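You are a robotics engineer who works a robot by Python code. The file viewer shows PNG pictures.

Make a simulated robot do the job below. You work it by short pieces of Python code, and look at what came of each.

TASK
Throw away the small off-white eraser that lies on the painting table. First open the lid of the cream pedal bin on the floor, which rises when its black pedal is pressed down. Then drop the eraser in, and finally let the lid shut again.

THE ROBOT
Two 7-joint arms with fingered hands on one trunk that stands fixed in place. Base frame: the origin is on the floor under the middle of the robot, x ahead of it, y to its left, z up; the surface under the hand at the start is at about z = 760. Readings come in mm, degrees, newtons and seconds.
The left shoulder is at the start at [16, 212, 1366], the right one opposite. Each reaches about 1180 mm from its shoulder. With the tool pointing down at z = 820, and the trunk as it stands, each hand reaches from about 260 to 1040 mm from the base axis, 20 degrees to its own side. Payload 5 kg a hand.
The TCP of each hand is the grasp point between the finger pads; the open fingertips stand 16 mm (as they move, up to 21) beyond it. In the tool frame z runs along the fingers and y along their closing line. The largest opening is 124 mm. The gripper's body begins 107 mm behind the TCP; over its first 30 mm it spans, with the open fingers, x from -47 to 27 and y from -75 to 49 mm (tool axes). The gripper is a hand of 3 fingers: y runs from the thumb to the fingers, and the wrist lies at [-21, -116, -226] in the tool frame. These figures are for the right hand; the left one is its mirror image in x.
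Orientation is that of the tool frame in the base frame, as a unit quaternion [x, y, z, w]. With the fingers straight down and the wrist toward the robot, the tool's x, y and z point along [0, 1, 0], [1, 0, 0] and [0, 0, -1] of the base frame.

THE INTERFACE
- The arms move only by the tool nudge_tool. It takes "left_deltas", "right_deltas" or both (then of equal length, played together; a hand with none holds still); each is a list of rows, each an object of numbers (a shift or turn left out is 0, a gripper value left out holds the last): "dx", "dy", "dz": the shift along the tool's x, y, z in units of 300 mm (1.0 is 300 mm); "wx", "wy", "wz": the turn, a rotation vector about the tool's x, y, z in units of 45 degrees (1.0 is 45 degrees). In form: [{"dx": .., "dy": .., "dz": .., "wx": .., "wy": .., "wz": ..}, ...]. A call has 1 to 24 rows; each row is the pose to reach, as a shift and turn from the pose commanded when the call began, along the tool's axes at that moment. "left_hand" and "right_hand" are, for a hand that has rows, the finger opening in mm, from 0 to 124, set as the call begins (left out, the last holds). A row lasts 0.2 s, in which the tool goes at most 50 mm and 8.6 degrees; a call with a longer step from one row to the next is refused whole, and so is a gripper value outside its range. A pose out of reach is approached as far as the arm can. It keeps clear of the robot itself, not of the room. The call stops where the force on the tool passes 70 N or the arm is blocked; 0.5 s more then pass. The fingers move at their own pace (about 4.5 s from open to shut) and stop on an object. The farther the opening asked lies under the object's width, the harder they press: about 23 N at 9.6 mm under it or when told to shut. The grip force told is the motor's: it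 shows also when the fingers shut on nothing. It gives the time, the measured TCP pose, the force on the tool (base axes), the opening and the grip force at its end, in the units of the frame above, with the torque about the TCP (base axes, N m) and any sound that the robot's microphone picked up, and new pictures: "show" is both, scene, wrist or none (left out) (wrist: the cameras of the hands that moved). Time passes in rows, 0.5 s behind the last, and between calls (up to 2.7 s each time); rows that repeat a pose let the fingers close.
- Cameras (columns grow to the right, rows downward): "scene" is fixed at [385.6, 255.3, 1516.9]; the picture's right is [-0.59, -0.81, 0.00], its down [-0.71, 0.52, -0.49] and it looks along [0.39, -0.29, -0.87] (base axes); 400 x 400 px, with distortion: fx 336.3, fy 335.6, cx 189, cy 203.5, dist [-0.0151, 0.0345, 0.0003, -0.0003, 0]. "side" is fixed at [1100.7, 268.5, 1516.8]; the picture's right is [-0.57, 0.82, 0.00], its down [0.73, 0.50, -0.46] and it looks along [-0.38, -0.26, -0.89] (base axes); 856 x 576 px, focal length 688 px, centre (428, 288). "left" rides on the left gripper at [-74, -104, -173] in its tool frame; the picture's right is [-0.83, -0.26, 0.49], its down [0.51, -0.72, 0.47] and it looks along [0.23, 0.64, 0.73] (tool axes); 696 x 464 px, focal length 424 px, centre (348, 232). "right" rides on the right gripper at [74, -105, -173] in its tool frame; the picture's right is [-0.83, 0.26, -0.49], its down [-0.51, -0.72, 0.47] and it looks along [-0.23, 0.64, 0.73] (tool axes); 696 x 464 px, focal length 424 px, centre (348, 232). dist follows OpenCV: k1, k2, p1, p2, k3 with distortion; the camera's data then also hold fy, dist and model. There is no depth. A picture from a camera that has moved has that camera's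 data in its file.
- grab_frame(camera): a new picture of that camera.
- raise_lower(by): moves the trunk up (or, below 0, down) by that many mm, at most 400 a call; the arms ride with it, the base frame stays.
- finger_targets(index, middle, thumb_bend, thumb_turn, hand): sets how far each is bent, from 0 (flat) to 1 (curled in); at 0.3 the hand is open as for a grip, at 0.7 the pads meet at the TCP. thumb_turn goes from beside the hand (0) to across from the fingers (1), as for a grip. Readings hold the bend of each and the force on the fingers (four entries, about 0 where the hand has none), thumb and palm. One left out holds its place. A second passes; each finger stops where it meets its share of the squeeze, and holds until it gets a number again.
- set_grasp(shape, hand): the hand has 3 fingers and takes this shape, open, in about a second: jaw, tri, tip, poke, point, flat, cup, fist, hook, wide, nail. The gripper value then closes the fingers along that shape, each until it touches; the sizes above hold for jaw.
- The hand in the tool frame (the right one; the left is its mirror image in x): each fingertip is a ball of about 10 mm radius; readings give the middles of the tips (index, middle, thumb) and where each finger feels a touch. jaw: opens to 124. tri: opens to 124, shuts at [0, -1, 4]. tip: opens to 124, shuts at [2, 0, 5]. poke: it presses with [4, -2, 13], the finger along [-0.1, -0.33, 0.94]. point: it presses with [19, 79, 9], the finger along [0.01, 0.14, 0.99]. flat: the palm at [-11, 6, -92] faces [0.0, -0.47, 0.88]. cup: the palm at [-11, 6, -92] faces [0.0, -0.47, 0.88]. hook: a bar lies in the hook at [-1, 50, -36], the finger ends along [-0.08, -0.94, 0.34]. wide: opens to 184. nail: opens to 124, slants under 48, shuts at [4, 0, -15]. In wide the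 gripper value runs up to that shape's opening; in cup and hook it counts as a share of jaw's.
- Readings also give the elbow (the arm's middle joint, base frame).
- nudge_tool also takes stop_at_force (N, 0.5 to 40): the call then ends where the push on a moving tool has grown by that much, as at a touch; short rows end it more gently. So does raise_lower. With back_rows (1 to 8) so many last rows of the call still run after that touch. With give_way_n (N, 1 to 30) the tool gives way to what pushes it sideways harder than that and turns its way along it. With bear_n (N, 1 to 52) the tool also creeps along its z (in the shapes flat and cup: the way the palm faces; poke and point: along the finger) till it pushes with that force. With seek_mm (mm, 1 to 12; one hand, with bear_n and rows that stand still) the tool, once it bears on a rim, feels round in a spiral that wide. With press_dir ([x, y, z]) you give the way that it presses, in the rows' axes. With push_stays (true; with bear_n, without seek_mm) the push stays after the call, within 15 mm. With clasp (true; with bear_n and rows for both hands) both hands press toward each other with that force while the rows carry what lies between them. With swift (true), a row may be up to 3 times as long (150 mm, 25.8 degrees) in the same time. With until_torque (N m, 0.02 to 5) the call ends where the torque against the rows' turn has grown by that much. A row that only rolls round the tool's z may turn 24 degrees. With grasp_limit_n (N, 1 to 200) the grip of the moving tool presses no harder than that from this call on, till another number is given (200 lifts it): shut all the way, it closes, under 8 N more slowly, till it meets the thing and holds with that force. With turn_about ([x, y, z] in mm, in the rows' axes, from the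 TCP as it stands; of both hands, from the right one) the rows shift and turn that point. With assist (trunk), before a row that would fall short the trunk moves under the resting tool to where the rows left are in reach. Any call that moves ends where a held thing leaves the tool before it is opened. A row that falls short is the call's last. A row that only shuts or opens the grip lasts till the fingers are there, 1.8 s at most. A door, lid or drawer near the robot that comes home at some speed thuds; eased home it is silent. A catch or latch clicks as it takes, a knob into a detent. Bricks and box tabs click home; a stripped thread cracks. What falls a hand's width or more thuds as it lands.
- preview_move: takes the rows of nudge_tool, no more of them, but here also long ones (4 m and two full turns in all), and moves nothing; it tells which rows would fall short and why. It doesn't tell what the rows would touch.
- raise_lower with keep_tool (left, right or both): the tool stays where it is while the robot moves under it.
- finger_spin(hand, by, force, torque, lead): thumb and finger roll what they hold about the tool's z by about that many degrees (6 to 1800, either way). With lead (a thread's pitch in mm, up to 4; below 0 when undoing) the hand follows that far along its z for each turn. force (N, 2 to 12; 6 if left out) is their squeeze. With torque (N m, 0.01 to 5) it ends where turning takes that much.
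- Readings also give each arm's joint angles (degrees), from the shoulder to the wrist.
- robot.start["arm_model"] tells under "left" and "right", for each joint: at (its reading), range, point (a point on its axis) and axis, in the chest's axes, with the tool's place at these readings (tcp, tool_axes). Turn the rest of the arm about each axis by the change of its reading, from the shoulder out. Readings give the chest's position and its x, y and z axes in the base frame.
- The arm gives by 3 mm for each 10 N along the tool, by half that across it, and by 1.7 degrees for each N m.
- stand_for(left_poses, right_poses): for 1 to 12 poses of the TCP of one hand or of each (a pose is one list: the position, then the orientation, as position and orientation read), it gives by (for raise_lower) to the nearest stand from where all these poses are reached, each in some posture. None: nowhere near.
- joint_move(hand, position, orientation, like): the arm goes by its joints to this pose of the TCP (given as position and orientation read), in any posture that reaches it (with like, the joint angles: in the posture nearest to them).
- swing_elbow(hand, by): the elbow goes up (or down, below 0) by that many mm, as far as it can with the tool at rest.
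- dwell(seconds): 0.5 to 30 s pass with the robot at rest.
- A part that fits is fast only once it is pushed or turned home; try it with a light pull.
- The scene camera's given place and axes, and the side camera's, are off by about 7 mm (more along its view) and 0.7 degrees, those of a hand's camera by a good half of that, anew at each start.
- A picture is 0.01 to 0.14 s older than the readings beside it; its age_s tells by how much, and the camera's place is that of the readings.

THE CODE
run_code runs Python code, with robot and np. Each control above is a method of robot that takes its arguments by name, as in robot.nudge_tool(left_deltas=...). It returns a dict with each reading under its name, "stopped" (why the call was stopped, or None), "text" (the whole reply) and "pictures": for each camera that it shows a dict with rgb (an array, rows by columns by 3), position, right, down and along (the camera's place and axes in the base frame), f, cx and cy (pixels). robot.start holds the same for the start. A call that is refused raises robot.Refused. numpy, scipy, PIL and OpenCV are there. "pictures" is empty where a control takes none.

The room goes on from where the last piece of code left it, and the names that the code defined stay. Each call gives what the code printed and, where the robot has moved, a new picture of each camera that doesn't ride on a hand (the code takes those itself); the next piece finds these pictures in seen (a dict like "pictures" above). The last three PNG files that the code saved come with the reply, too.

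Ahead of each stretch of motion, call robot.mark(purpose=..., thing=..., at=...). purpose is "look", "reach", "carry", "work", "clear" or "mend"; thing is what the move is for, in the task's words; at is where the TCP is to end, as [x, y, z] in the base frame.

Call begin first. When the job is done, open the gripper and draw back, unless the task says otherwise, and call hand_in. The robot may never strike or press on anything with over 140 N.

Request:
begin()

```text
The code runs in /workdir/runs/start0.
time_s: 0.0
left_position: [574.5, 371.5, 1007.6]
left_orientation: [0.707, 0.707, 0.0, 0.0]
left_contact_force: [0.4, 0.2, 0.1]
left_torque: [0.0, -0.01, -0.01]
left_gripper_width: 123.5
left_grasp_force: 0.0
left_shape: jaw
left_bend: [0.3, 0.3, 0.3, 0.97]
left_finger forces: [0.0, 0.1, 0.1, 0.0, 0.1, 0.0]
left_fingertips: [[-9.6, 70.2, 4.6], [16.0, 69.8, 3.8], [0.1, -71.3, 2.5]]
left_joint angles: [17.5, 44.2, -0.2, 124.0, 37.3, -86.3, 23.1]
left_elbow: [96.0, 544.2, 1031.7]
right_position: [723.6, -65.6, 1011.9]
right_orientation: [0.707, 0.707, 0.0, 0.0]
right_contact_force: [-0.2, 0.1, 0.4]
right_torque: [-0.02, 0.02, -0.01]
right_gripper_width: 123.6
right_grasp_force: 0.1
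right_shape: jaw
right_bend: [0.3, 0.3, 0.3, 0.97]
right_finger forces: [0.0, 0.0, 0.0, 0.0, 0.0, 0.0]
right_fingertips: [[8.9, 71.6, 3.6], [-15.8, 71.9, 5.5], [0.5, -72.0, 2.0]]
right_joint angles: [43.8, 12.0, -26.7, 105.0, 9.2, -96.3, 28.8]
right_elbow: [304.1, -294.0, 988.9]
trunk travel left (down, up): [-549.0, 14.0]
chest position: [-4.2, 0.3, 1370.5]
chest axes: [[0.984, -0.0002, -0.178], [0.0002, 1.0, 0.0], [0.178, 0.0, 0.984]]
at 0 s; pictures: scene, side
```

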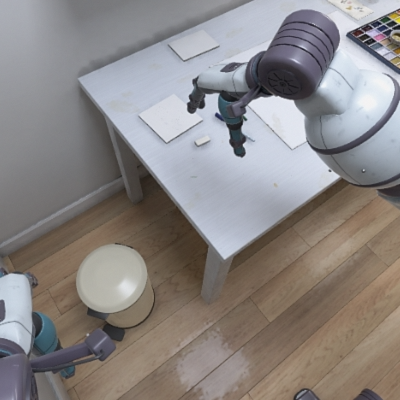

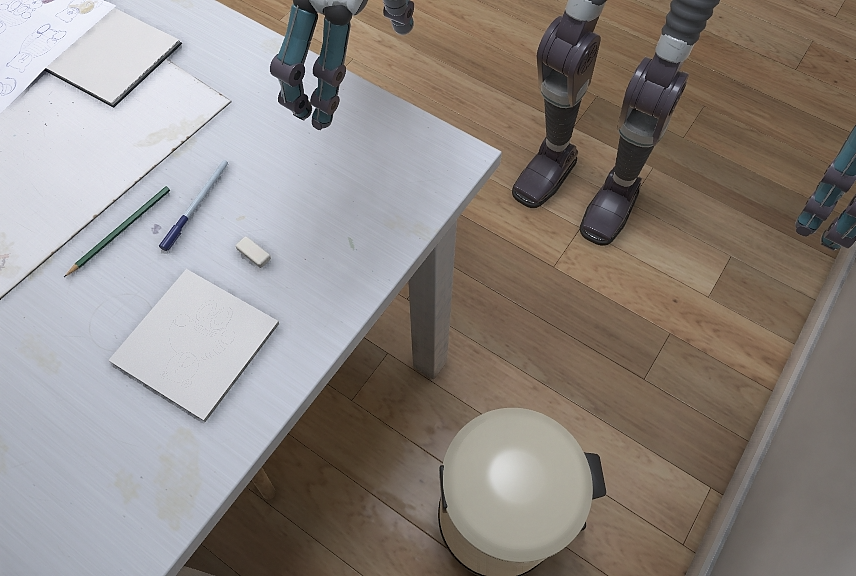

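```python
import numpy as np, json
from PIL import Image
print({k:v for k,v in robot.start.items() if k not in ('pictures','text')})
P={}
for c in ['scene','side','left','right']:
    r=robot.grab_frame(camera=c)
    p=r['pictures'][c]
    P[c]=p
    print(c,{k:v for k,v in p.items() if k!='rgb'})
    Image.fromarray(p['rgb']).save(f'{c}0.png')
Image.fromarray(P['scene']['rgb']).resize((1200,1200),Image.LANCZOS).save('scene_big.png')
```

```text
{'stopped': None, 'time_s': 0.0, 'left_position': [574.5, 371.5, 1007.6], 'left_orientation': [0.707, 0.707, 0.0, 0.0], 'left_contact_force': [0.4, 0.2, 0.1], 'left_torque': [0.0, -0.01, -0.01], 'left_gripper_width': 123.5, 'left_grasp_force': 0.0, 'left_shape': 'jaw', 'left_bend': [0.3, 0.3, 0.3, 0.97], 'left_finger forces': [0.0, 0.1, 0.1, 0.0, 0.1, 0.0], 'left_fingertips': [[-9.6, 70.2, 4.6], [16.0, 69.8, 3.8], [0.1, -71.3, 2.5]], 'left_joint angles': [17.5, 44.2, -0.2, 124.0, 37.3, -86.3, 23.1], 'left_elbow': [96.0, 544.2, 1031.7], 'right_position': [723.6, -65.6, 1011.9], 'right_orientation': [0.707, 0.707, 0.0, 0.0], 'right_contact_force': [-0.2, 0.1, 0.4], 'right_torque': [-0.02, 0.02, -0.01], 'right_gripper_width': 123.6, 'right_grasp_force': 0.1, 'right_shape': 'jaw', 'right_bend': [0.3, 0.3, 0.3, 0.97], 'right_finger forces': [0.0, 0.0, 0.0, 0.0, 0.0, 0.0], 'right_fingertips': [[8.9, 71.6, 3.6], [-15.8, 71.9, 5.5], [0.5, -72.0, 2.0]], 'right_joint angles': [43.8, 12.0, -26.7, 105.0, 9.2, -96.3, 28.8], 'right_elbow': [304.1, -294.0, 988.9], 'trunk travel left (down, up)': [-549.0, 14.0], 'chest position': [-4.2, 0.3, 1370.5], 'chest axes': [[0.984, -0.0002, -0.178], [0.0002, 1.0, 0.0], [0.178, 0.0, 0.984]], 'arm_model': {'left': {'at': [17.51, 44.21, -0.19, 123.99, 37.27, -86.3, 23.13], 'range': [[-66.0, 170.0], [-23.0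, 147.0], [-147.0, 147.0], [2.0, 144.0], [-164.0, 164.0], [-115.0, 115.0], [-172.0, 172.0]], 'point': [[20.0, 127.9, 0.0], [20.0, 211.7, 0.0], [50.9, 311.8, -98.1], [157.4, 545.2, -316.3], [277.8, 510.6, -241.6], [479.2, 393.0, -52.5], [519.6, 392.9, -89.9]], 'axis': [[0.0, -1.0, 0.0], [0.9537, 0.0, 0.3009], [-0.2157, -0.6973, 0.6835], [0.2067, -0.7168, -0.666], [-0.6707, 0.3918, -0.6298], [-0.2668, -0.9197, -0.2879], [-0.7339, 0.0002, 0.6793]], 'slides': [False, False, False, False, False, False, False], 'tcp': [633.1, 371.5, -253.9], 'tool_axes': [[0.0, 1.0, -0.0004], [0.9842, 0.0001, 0.1773], [0.1773, -0.0004, -0.9842]]}, 'right': {'at': [43.79, 12.0, -26.71, 104.96, 9.15, -96.31, 28.78], 'range': [[-66.0, 170.0], [-23.0, 147.0], [-147.0, 147.0], [2.0, 144.0], [-164.0, 164.0], [-115.0, 115.0], [-172.0, 172.0]], 'point': [[20.0, -128.0, 0.0], [20.0, -211.7, 0.0], [117.1, -241.6, -101.3], [369.3, -295.4, -318.0], [471.5, -230.9, -236.5], [624.9, -87.3, -21.9], [665.3, -87.3, -59.3]], 'axis': [[0.0, -1.0, 0.0], [-0.7218, 0.0, -0.6921], [0.6769, -0.2079, -0.7061], [0.1959, -0.8738, 0.4451], [0.5107, 0.4784, 0.7143], [0.3266, -0.8766, 0.3535], [0.7344, -0.0001, -0.6787]], 'slides': [False, False, False, False, False, False, False], 'tcp': [779.0, -65.9, -223.2], 'tool_axes': [[0.0002, 1.0, 0.0001], [0.984, -0.0002, 0.178], [0.178, 0.0, -0.984]]}}}
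scene {'position': array([ 385.6,  255.3, 1516.9]), 'right': array([-0.5901, -0.8073,  0.    ]), 'down': array([-0.706 ,  0.516 , -0.4851]), 'along': array([ 0.3916, -0.2862, -0.8745]), 'f': 336.3, 'cx': 189.0, 'cy': 203.5, 'fy': 335.6, 'dist': array([-0.0151,  0.0345,  0.0003, -0.0003,  0.    ]), 'model': 'radial', 'age_s': 0.024}
side {'position': array([1100.7,  268.5, 1516.8]), 'right': array([-0.5669,  0.8238,  0.    ]), 'down': array([ 0.7319,  0.5037, -0.4588]), 'along': array([-0.378 , -0.2601, -0.8885]), 'f': 688.2, 'cx': 428.0, 'cy': 288.0, 'age_s': 0.026}
left {'position': array([ 468.6,  297.9, 1180.7]), 'right': array([-0.2614, -0.8308, -0.4914]), 'down': array([-0.7228,  0.5059, -0.4706]), 'along': array([ 0.6395,  0.2322, -0.7328]), 'f': 424.1, 'cx': 348.0, 'cy': 232.0, 'age_s': 0.032}
right {'position': array([ 620.5,    6.7, 1184.6]), 'right': array([ 0.2615, -0.8302,  0.4923]), 'down': array([-0.7206, -0.5073, -0.4727]), 'along': array([ 0.6423, -0.2311, -0.7308]), 'f': 424.1, 'cx': 348.0, 'cy': 232.0, 'age_s': 0.047}
at 0 s; pictures: left0.png, right0.png, scene_big.png
```

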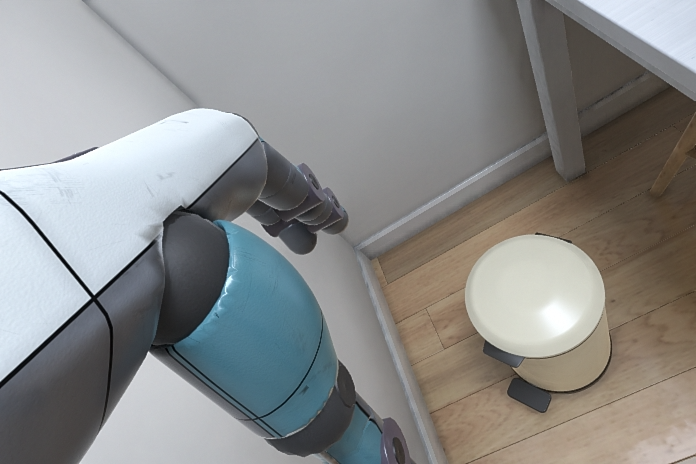

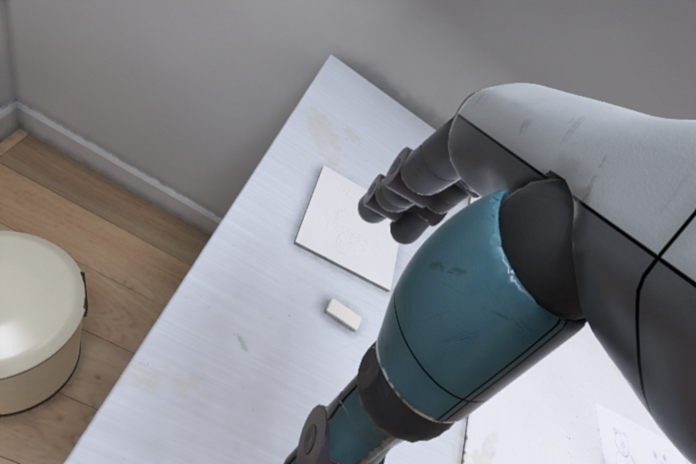

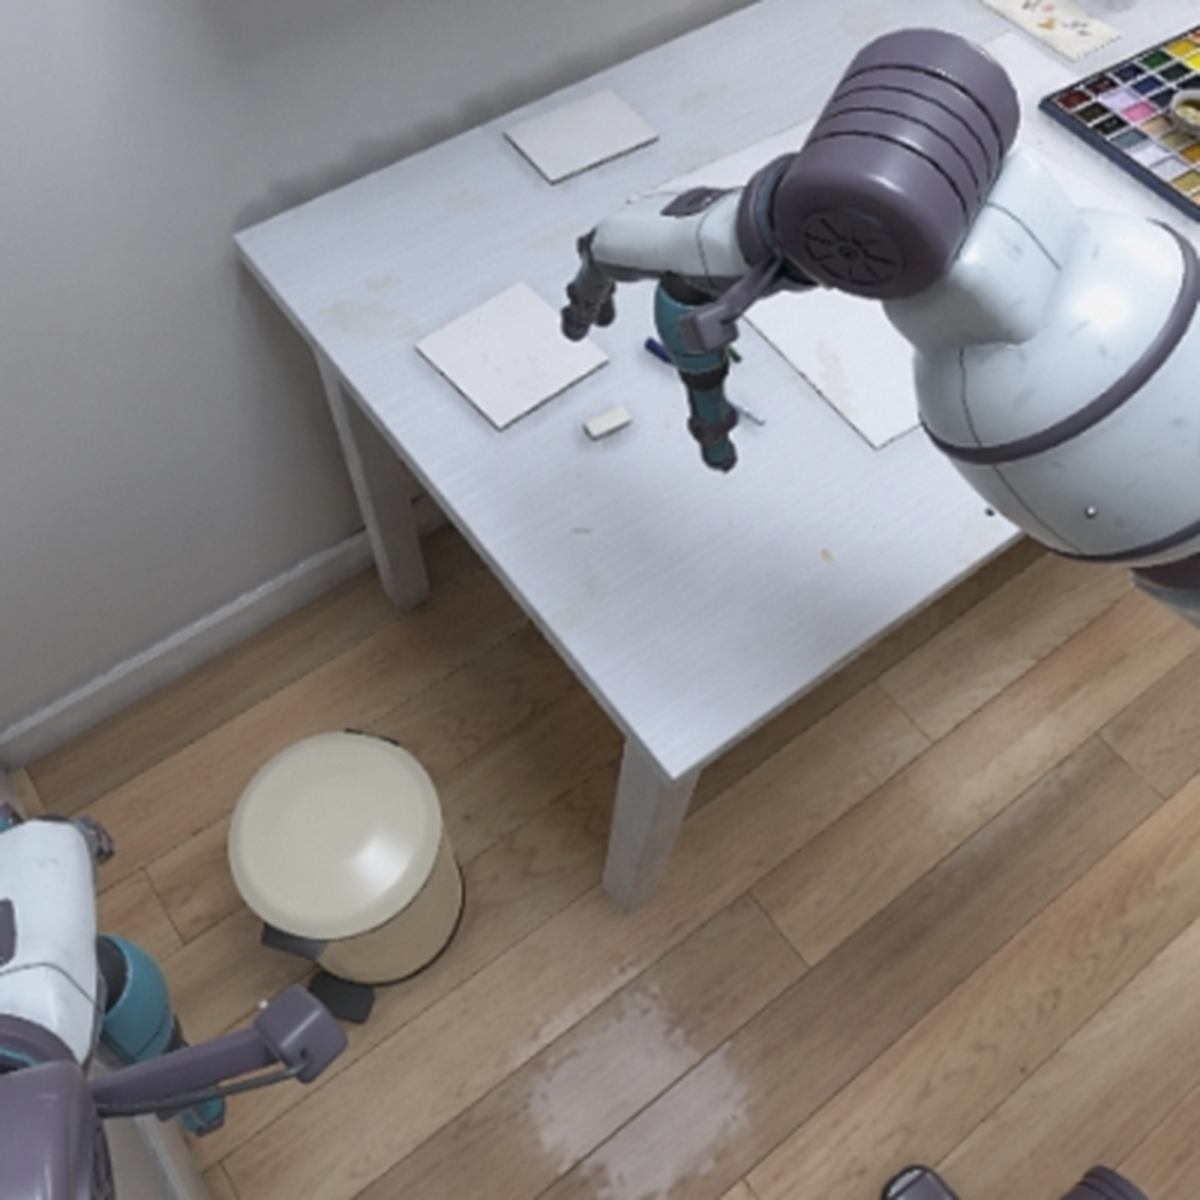

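```python
import cv2
from PIL import ImageDraw
def crop(p,box,s,name,grid=10):
    im=Image.fromarray(p['rgb']).crop(box).resize(((box[2]-box[0])*s,(box[3]-box[1])*s),Image.BICUBIC)
    d=ImageDraw.Draw(im)
    for u in range((box[0]//grid+1)*grid,box[2],grid):
        x=(u-box[0]+0.5)*s; d.line([(x,0),(x,8)],fill='red'); 
        if u%(2*grid)==0: d.text((x-8,10),str(u),fill='red')
    for v in range((box[1]//grid+1)*grid,box[3],grid):
        y=(v-box[1]+0.5)*s; d.line([(0,y),(8,y)],fill='red'); 
        if v%(2*grid)==0: d.text((10,y-5),str(v),fill='red')
    im.save(name)
crop(P['left'],(440,215,640,425),5,'a.png')
crop(P['side'],(420,390,630,576),5,'b.png')
crop(P['scene'],(60,230,170,350),9,'c.png')
```

```text
at 0 s; pictures: a.png, b.png, c.png
```

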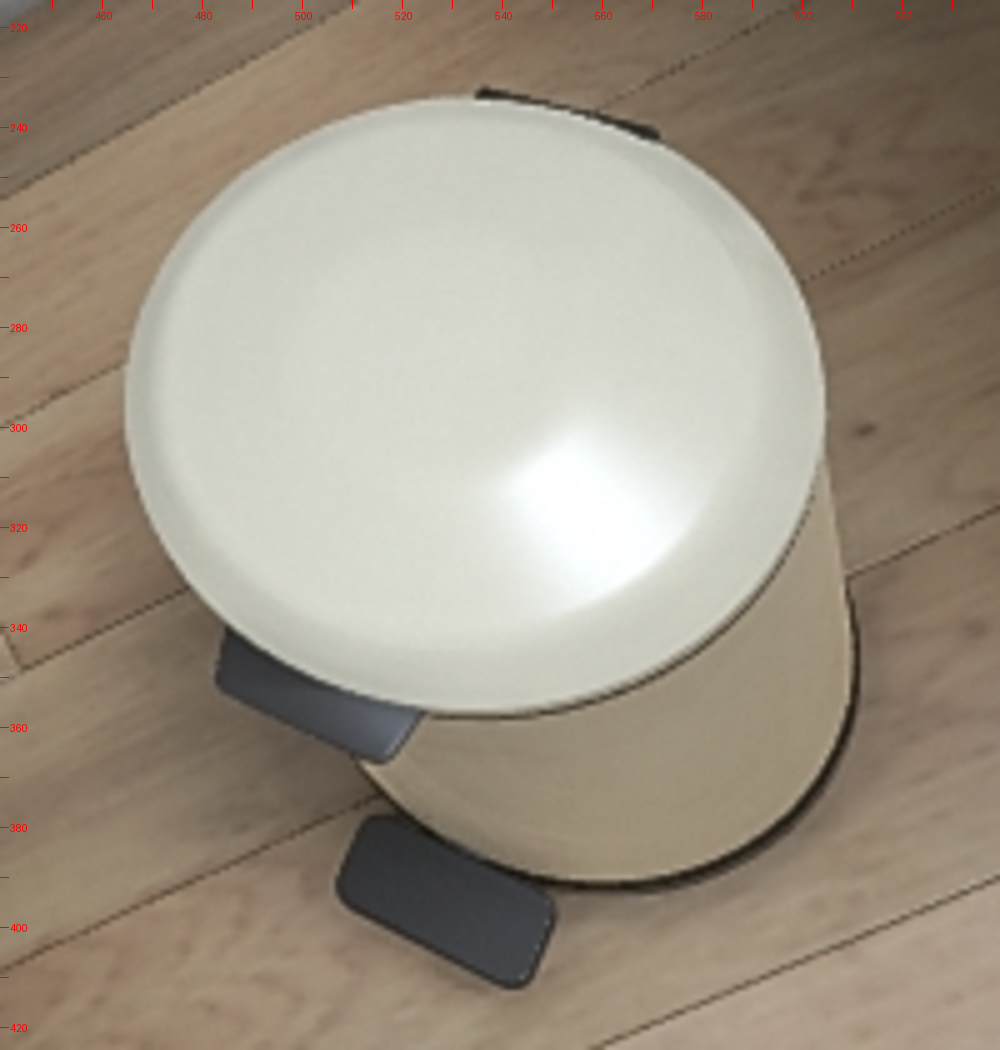

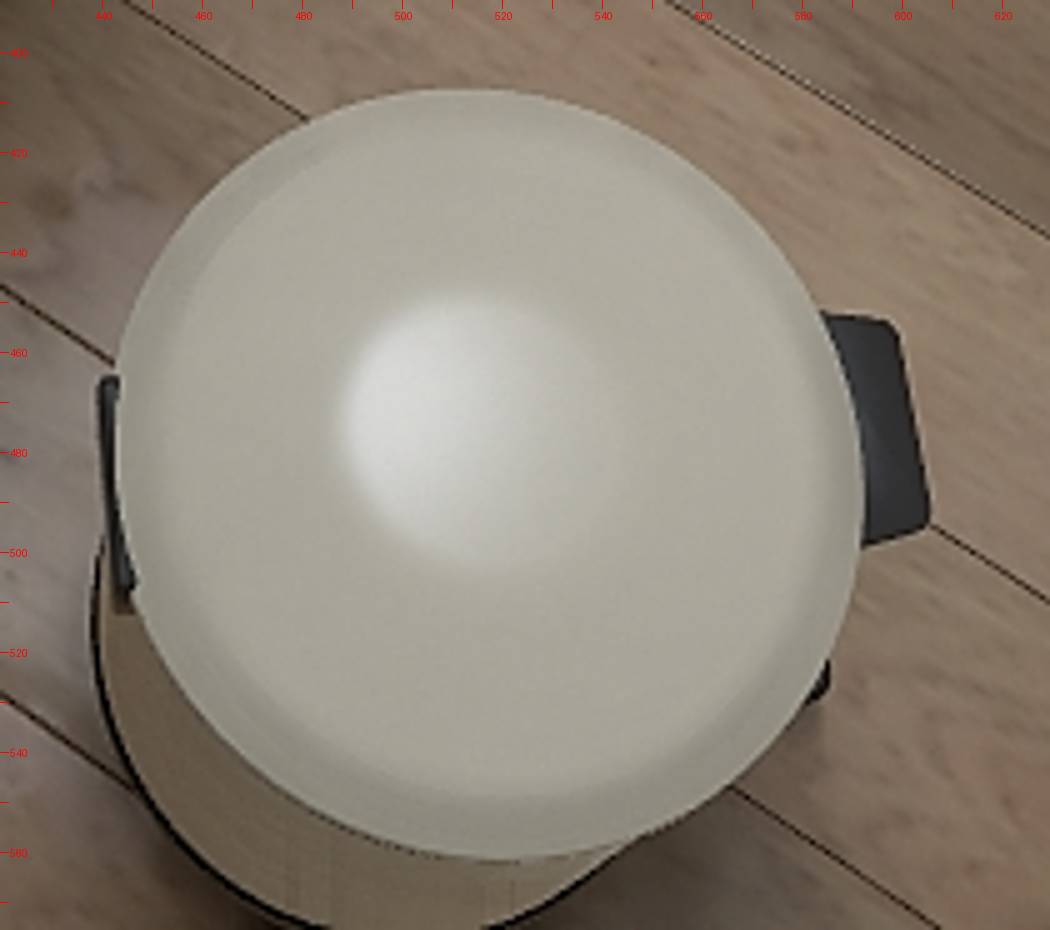

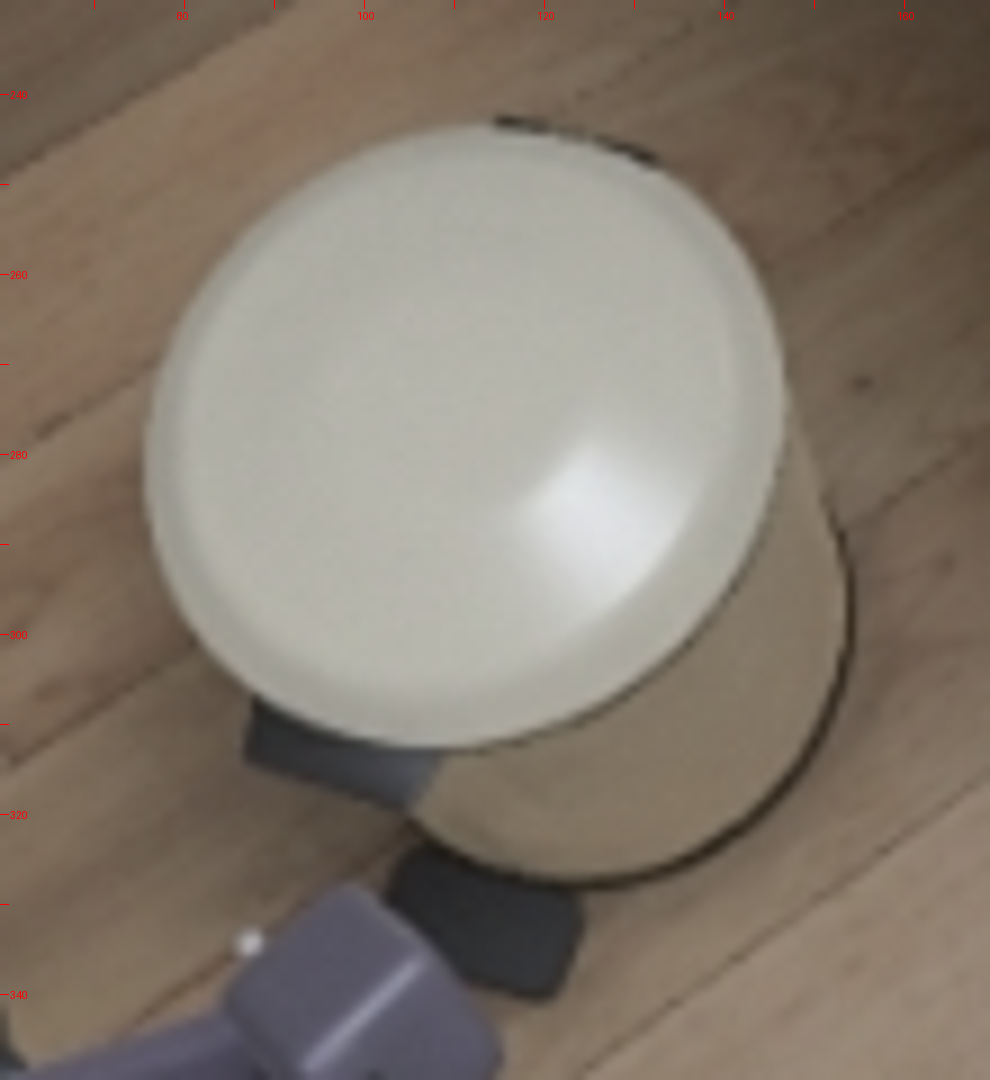

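```python
def ray(p,u,v):
    fx=p['f']; fy=p.get('fy',fx)
    x=(u-p['cx'])/fx; y=(v-p['cy'])/fy
    if p.get('dist') is not None:
        K=np.array([[fx,0,p['cx']],[0,fy,p['cy']],[0,0,1]])
        x,y=cv2.undistortPoints(np.array([[[u,v]]],float),K,np.array(p['dist']))[0,0]
    d=np.array(p['along'])+x*np.array(p['right'])+y*np.array(p['down'])
    return np.array(p['position'],float),d/np.linalg.norm(d)
def onz(p,u,v,z):
    o,d=ray(p,u,v); return o+d*(z-o[2])/d[2]
def tri(obs):
    A=np.zeros((3,3));b=np.zeros(3);R=[]
    for p,u,v in obs:
        o,d=ray(p,u,v);M=np.eye(3)-np.outer(d,d);A+=M;b+=M@o;R.append((o,M))
    X=np.linalg.solve(A,b)
    return X.round(1),[round(float(np.linalg.norm(M@(X-o))),1) for o,M in R]
def proj(p,X):
    X=np.atleast_2d(X)-np.array(p['position'])
    x=X@np.array(p['right']);y=X@np.array(p['down']);z=X@np.array(p['along'])
    x=x/z;y=y/z
    if p.get('dist') is not None:
        k1,k2,p1,p2,k3=p['dist'];r2=x*x+y*y;s=1+k1*r2+k2*r2*r2
        x,y=x*s+2*p1*x*y+p2*(r2+2*x*x),y*s+p1*(r2+2*y*y)+2*p2*x*y
    return np.stack([p['cx']+p['f']*x,p['cy']+p.get('fy',p['f'])*y],-1)
np.set_printoptions(suppress=True,precision=2)
L,S,C,Rr=P['left'],P['side'],P['scene'],P['right']
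print('tabA',tri([(L,482,351),(S,606,495),(C,86.5,314)]))
print('tabB',tri([(L,516,368),(S,598.5,453),(C,104.5,319.5)]))
print('hingeA',tri([(L,535,233),(S,445,508),(C,114.5,243),(Rr,83,272)]))
print('hingeB',tri([(L,571.5,241.5),(S,441,465),(C,132.5,247.5),(Rr,86,315)]))
print('table near corner',tri([(S,501,152),(C,224.5,259)]))
print('table far corner',tri([(Rr,331,55),(C,78,78.5)]))
print('eraser',tri([(Rr,343,313),(C,202,140),(S,253,250)]))
for z in (0,20,30,40):
    print(z,'pedal L',[onz(L,u,v,z).round(0) for u,v in [(513,376),(505.5,394),(544,414),(552,396)]])
    print(z,'pedal C',[onz(C,u,v,z).round(0) for u,v in [(105,322.5),(121.5,341.5),(125,330)]])
print('wall left', [onz(L,u,v,0).round(0) for u,v in [(372,262),(410,360),(450,463)]], [onz(S,u,v,0).round(0) for u,v in [(688,570),(760,420),(835,260)]])
print('wall far', [onz(L,u,v,0).round(0) for u,v in [(372,258),(550,157),(665,90)]])
print('leg', onz(S,432,379,0),onz(C,209,304,0))
crop(P['side'],(215,215,295,285),12,'a.png',5)
crop(P['right'],(305,280,385,350),12,'b.png',5)
crop(P['scene'],(180,120,225,160),20,'c.png',5)
```

```text
tabA (array([758.1, 391.3, 362.9]), [6.5, 5.3, 10.5])
tabB (array([705.1, 350.2, 367.1]), [7.4, 7.2, 12.0])
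hingeA (array([925.6, 187.5, 365.2]), [8.7, 6.6, 10.7, 5.4])
hingeB (array([870.5, 142.2, 360.4]), [5.4, 5.7, 12.4, 2.5])
table near corner (array([553.7,  21.3, 765.8]), [8.6, 8.6])
table far corner (array([1312.6,   21. ,  767.7]), [6.7, 6.7])
eraser (array([ 866.4, -149. ,  775.7]), [2.2, 10.0, 8.3])
0 pedal L [array([787., 386.,   0.]), array([756., 424.,   0.]), array([680., 364.,   0.]), array([709., 327.,   0.])]
0 pedal C [array([804., 399.,   0.]), array([696., 380.,   0.]), array([726., 345.,   0.])]
20 pedal L [array([782., 384.,  20.]), array([751., 422.,  20.]), array([677., 363.,  20.]), array([705., 326.,  20.])]
20 pedal C [array([798., 397.,  20.]), array([691., 379.,  20.]), array([722., 343.,  20.])]
30 pedal L [array([779., 384.,  30.]), array([748., 421.,  30.]), array([675., 363.,  30.]), array([703., 326.,  30.])]
30 pedal C [array([795., 396.,  30.]), array([689., 378.,  30.]), array([720., 343.,  30.])]
40 pedal L [array([776., 383.,  40.]), array([746., 420.,  40.]), array([673., 362.,  40.]), array([701., 326.,  40.])]
40 pedal C [array([793., 395.,  40.]), array([687., 377.,  40.]), array([717., 342.,  40.])]
wall left [array([1322.,  627.,    0.]), array([946., 626.,   0.]), array([664., 626.,   0.])] [array([689., 631.,   0.]), array([307., 632.,   0.]), array([-195.,  629.,    0.])]
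wall far [array([1337.,  621.,    0.]), array([1328.,  -40.,    0.]), array([1328., -401.,    0.])]
leg [646.03 -33.06   0.  ] [601.04 -11.85   0.  ]
at 0 s; pictures: a.png, b.png, c.png
```

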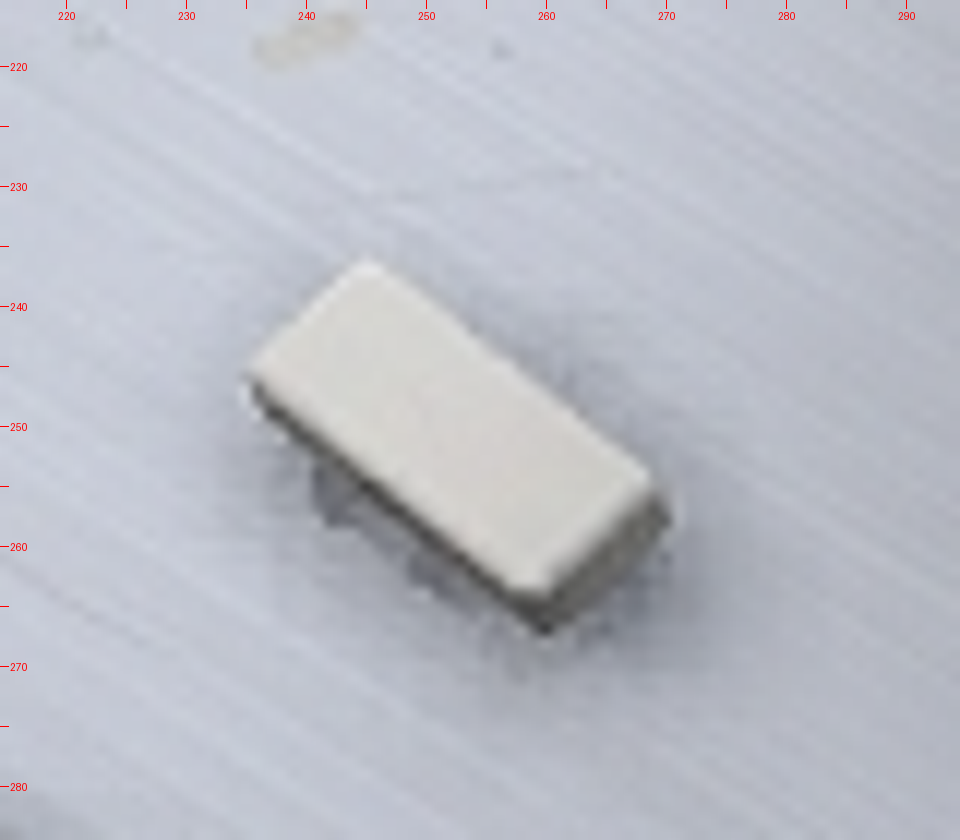

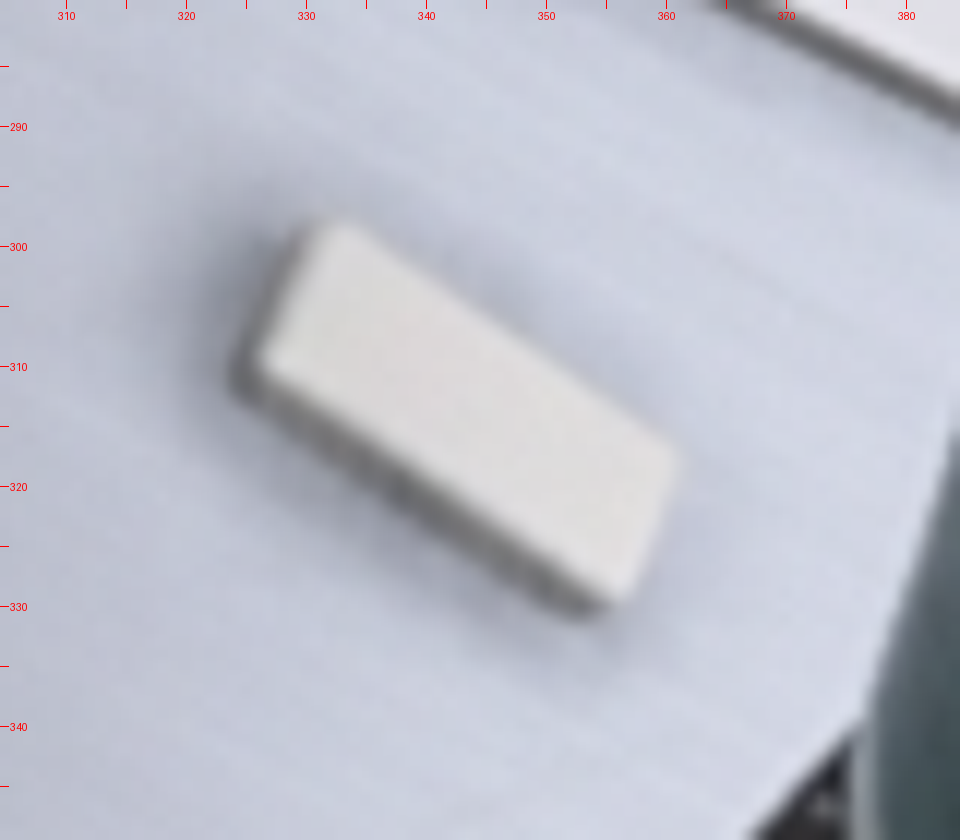

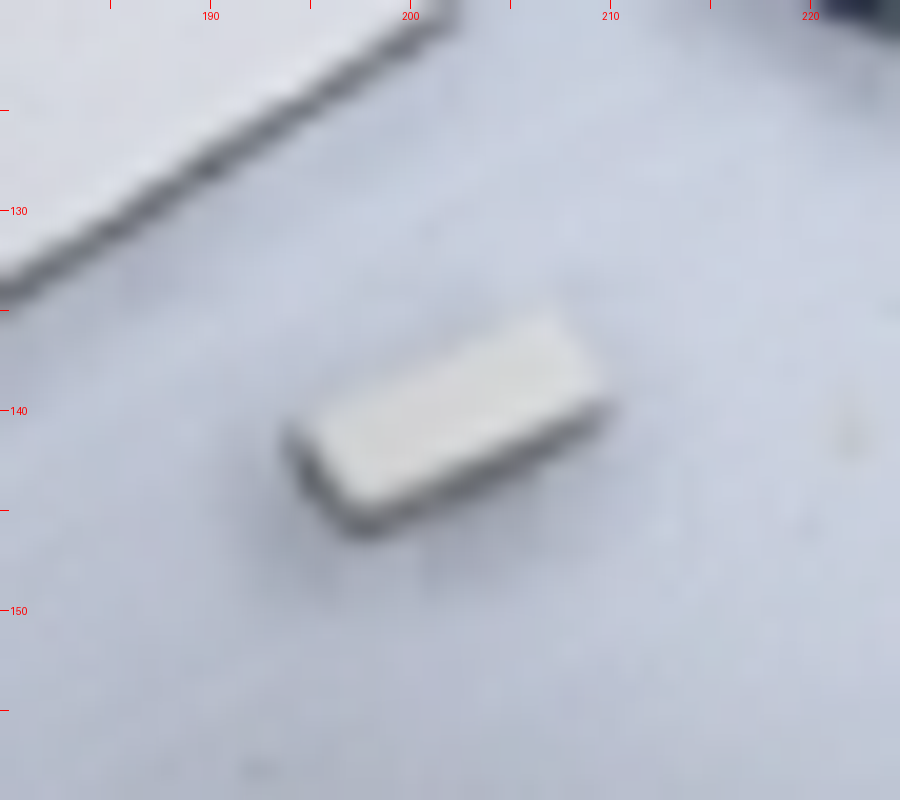

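```python
def sheet(items,name,r=12,s=10,cols=4):
    W=2*r*s; n=len(items); im=Image.new('RGB',(W*cols,W*((n+cols-1)//cols)))
    for i,(p,u,v) in enumerate(items):
        u=int(round(u));v=int(round(v))
        t=Image.fromarray(p['rgb']).crop((u-r,v-r,u+r,v+r)).resize((W,W),Image.BICUBIC)
        d=ImageDraw.Draw(t);c=(r+0.5)*s
        d.ellipse([c-2,c-2,c+2,c+2],fill='red');d.text((2,2),f'{u},{v}',fill='red');d.rectangle([0,0,W-1,W-1],outline='black')
        im.paste(t,((i%cols)*W,(i//cols)*W))
    im.save(name)
sheet([(S,187,269),(S,279,321),(S,204,419),(S,109,360),
       (C,202,119),(C,167,142),(C,138,115),(C,174,94),
       (Rr,389,290),(Rr,294,242),(Rr,324,166),(Rr,331,55),
       (S,501,152),(C,224,259),(C,78,78),(L,612,300)],'a.png')
from scipy.spatial.transform import Rotation as Rot
R0=Rot.from_quat([0.7071,0.7071,0,0])
def ori(yaw=0,pitch=0,roll=0):
    # yaw about base z; pitch>0 tilts the fingers forward (away from wrist)
    return Rot.from_euler('z',yaw,degrees=True)*Rot.from_euler('y',-pitch,degrees=True)*Rot.from_euler('x',roll,degrees=True)*R0
for yaw in (0,-25,-50):
  for pitch in (0,15,30,45):
    r=robot.stand_for(left_poses=[[722,380,15]+list(ori(yaw,pitch).as_quat())])
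    print(yaw,pitch,r['text'] if isinstance(r,dict) else r)
```

```text
0 0 by: -500.0
0 15 by: -500.0
0 30 by: -500.0
0 45 by: -500.0
-25 0 by: -500.0
-25 15 by: -500.0
-25 30 by: -500.0
-25 45 by: None
-50 0 by: -500.0
-50 15 by: -500.0
-50 30 by: None
-50 45 by: None
at 0 s; pictures: scene, side, a.png
```

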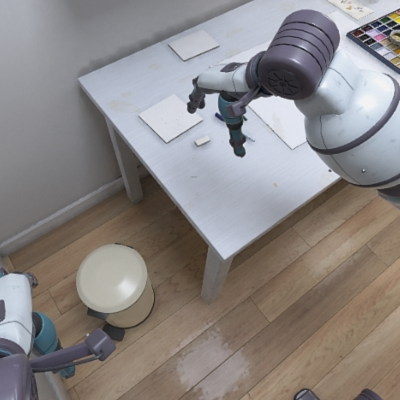

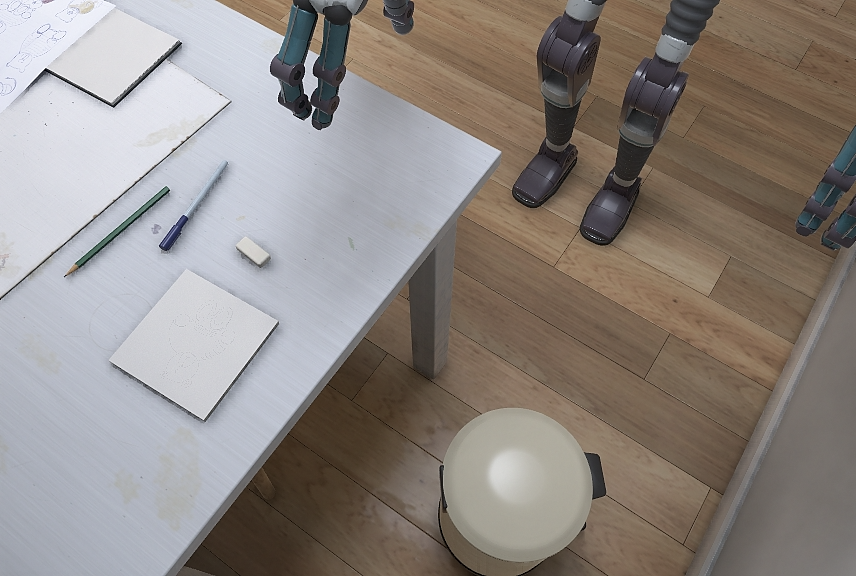

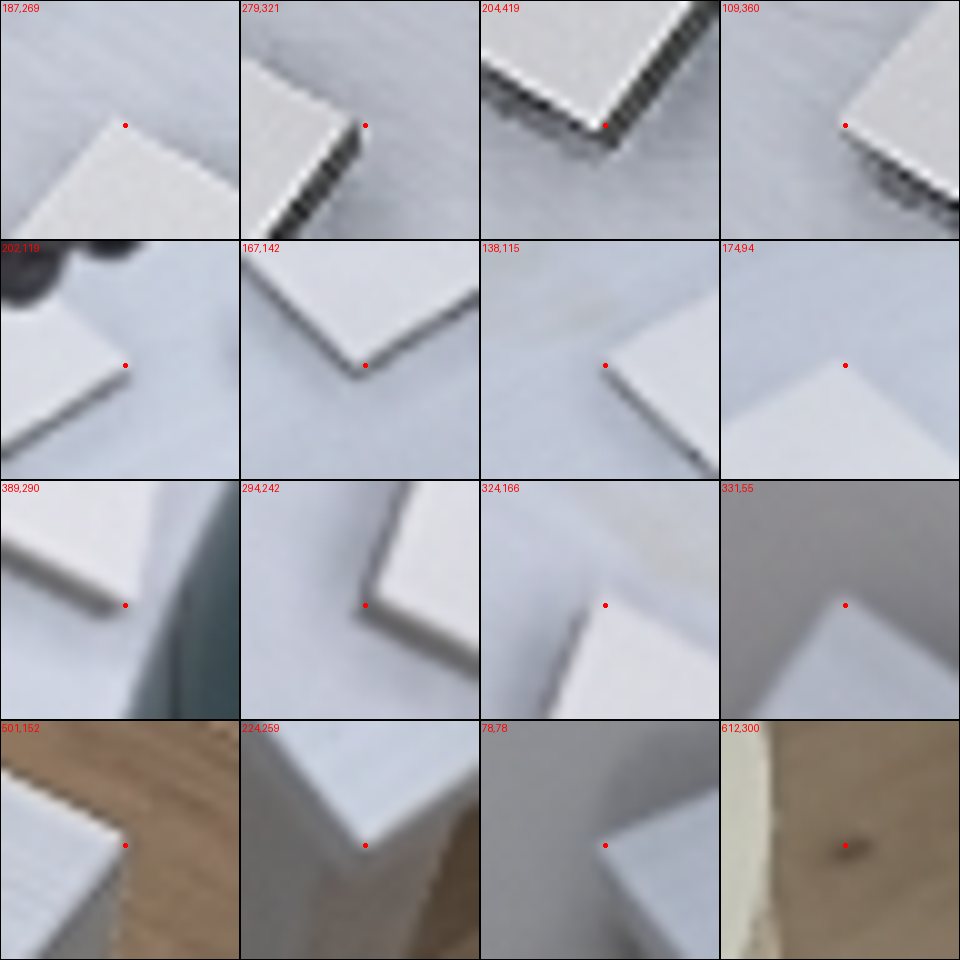

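```python
for nm,p,u,v in [('L',L,427,309),('L',L,443.5,348),('L',L,612.4,300.4),('C',C,250,297),('C',C,269,322),('C',C,293,227),('C',C,310,246.5),('C',C,366,245),('S',S,711,488),('S',S,669,335),('S',S,646,376),('S',S,388,353),('S',S,555,266),('S',S,729,259)]:
    X=onz(p,u,v,0); print(nm,u,v,X.round(0),{k:proj(q,X)[0].round(0).tolist() for k,q in P.items()})
sheet([(L,427,309),(L,443,348),(C,49,290),(C,61,314),
(C,250,297),(C,269,322),(S,669,335),(S,646,376),
(S,555,266),(S,579,231),(S,729,259),(S,708,297),
(C,293,227),(C,310,246),(C,155,272),(Rr,87,332)],'a.png')
crop(S,(260,0,430,140),6,'b.png')
crop(C,(175,65,260,165),10,'c.png',5)
for side_ in ('right','left'):
    pos=np.array(robot.start[side_+'_position']);
    for t in robot.start[side_+'_fingertips']:
        X=pos+R0.apply(t); print(side_,X,proj(S,X),proj(C,X),proj(P[side_],X))
```

```text
L 427 309 [1065.  518.    0.] {'scene': [53.0, 290.0], 'side': [548.0, 710.0], 'left': [427.0, 309.0], 'right': [-18.0, 224.0]}
L 443.5 348 [934. 521.   0.] {'scene': [66.0, 315.0], 'side': [583.0, 646.0], 'left': [444.0, 348.0], 'right': [-67.0, 265.0]}
L 612.4 300.4 [850.  82.   0.] {'scene': [160.0, 272.0], 'side': [423.0, 481.0], 'left': [612.0, 300.0], 'right': [99.0, 384.0]}
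C 250 297 [ 517. -179.    0.] {'scene': [250.0, 297.0], 'side': [413.0, 306.0], 'left': [868.0, 383.0], 'right': [118.0, 599.0]}
C 269 322 [ 388. -174.    0.] {'scene': [269.0, 322.0], 'side': [444.0, 269.0], 'left': [947.0, 458.0], 'right': [72.0, 691.0]}
C 293 227 [ 652. -580.    0.] {'scene': [293.0, 227.0], 'side': [252.0, 264.0], 'left': [1035.0, 221.0], 'right': [311.0, 579.0]}
C 310 246.5 [ 529. -572.    0.] {'scene': [310.0, 247.0], 'side': [286.0, 232.0], 'left': [1126.0, 276.0], 'right': [291.0, 647.0]}
C 366 245 [ 374. -797.    0.] {'scene': [366.0, 245.0], 'side': [259.0, 153.0], 'left': [1514.0, 286.0], 'right': [357.0, 776.0]}
S 711 488 [509. 603.   0.] {'scene': [96.0, 422.0], 'side': [711.0, 488.0], 'left': [488.0, 532.0], 'right': [-367.0, 450.0]}
S 669 335 [232. 372.   0.] {'scene': [188.0, 450.0], 'side': [669.0, 335.0], 'left': [685.0, 675.0], 'right': [-440.0, 754.0]}
S 646 376 [358. 373.   0.] {'scene': [168.0, 417.0], 'side': [646.0, 376.0], 'left': [634.0, 584.0], 'right': [-314.0, 622.0]}
S 388 353 [ 652. -155.    0.] {'scene': [227.0, 276.0], 'side': [388.0, 353.0], 'left': [788.0, 326.0], 'right': [146.0, 517.0]}
S 555 266 [222.  53.   0.] {'scene': [255.0, 393.0], 'side': [555.0, 266.0], 'left': [901.0, 629.0], 'right': [-166.0, 815.0]}
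S 729 259 [-45. 406.   0.] {'scene': [230.0, 547.0], 'side': [729.0, 259.0], 'left': [820.0, 974.0], 'right': [-989.0, 1259.0]}
right [ 795.2  -56.7 1008.3] [[328.01 125.31]] [[193.91 105.31]] [[367.12 214.77]]
right [ 795.5  -81.4 1006.4] [[307.82 115.45]] [[203.29 100.83]] [[398.27 236.55]]
right [ 651.6  -65.1 1009.9] [[408.31  30.83]] [[242.45 147.29]] [[300.84 481.43]]
left [ 644.7  361.9 1003. ] [[809.84 229.98]] [[ 34.72 281.71]] [[328.45 213.43]]
left [ 644.3  387.5 1003.8] [[839.01 243.38]] [[ 18.79 291.58]] [[294.04 234.55]]
left [ 503.2  371.6 1005.1] [[874.03 129.44]] [[ 69.72 367.69]] [[388.45 471.71]]
at 0 s; pictures: a.png, b.png, c.png
```

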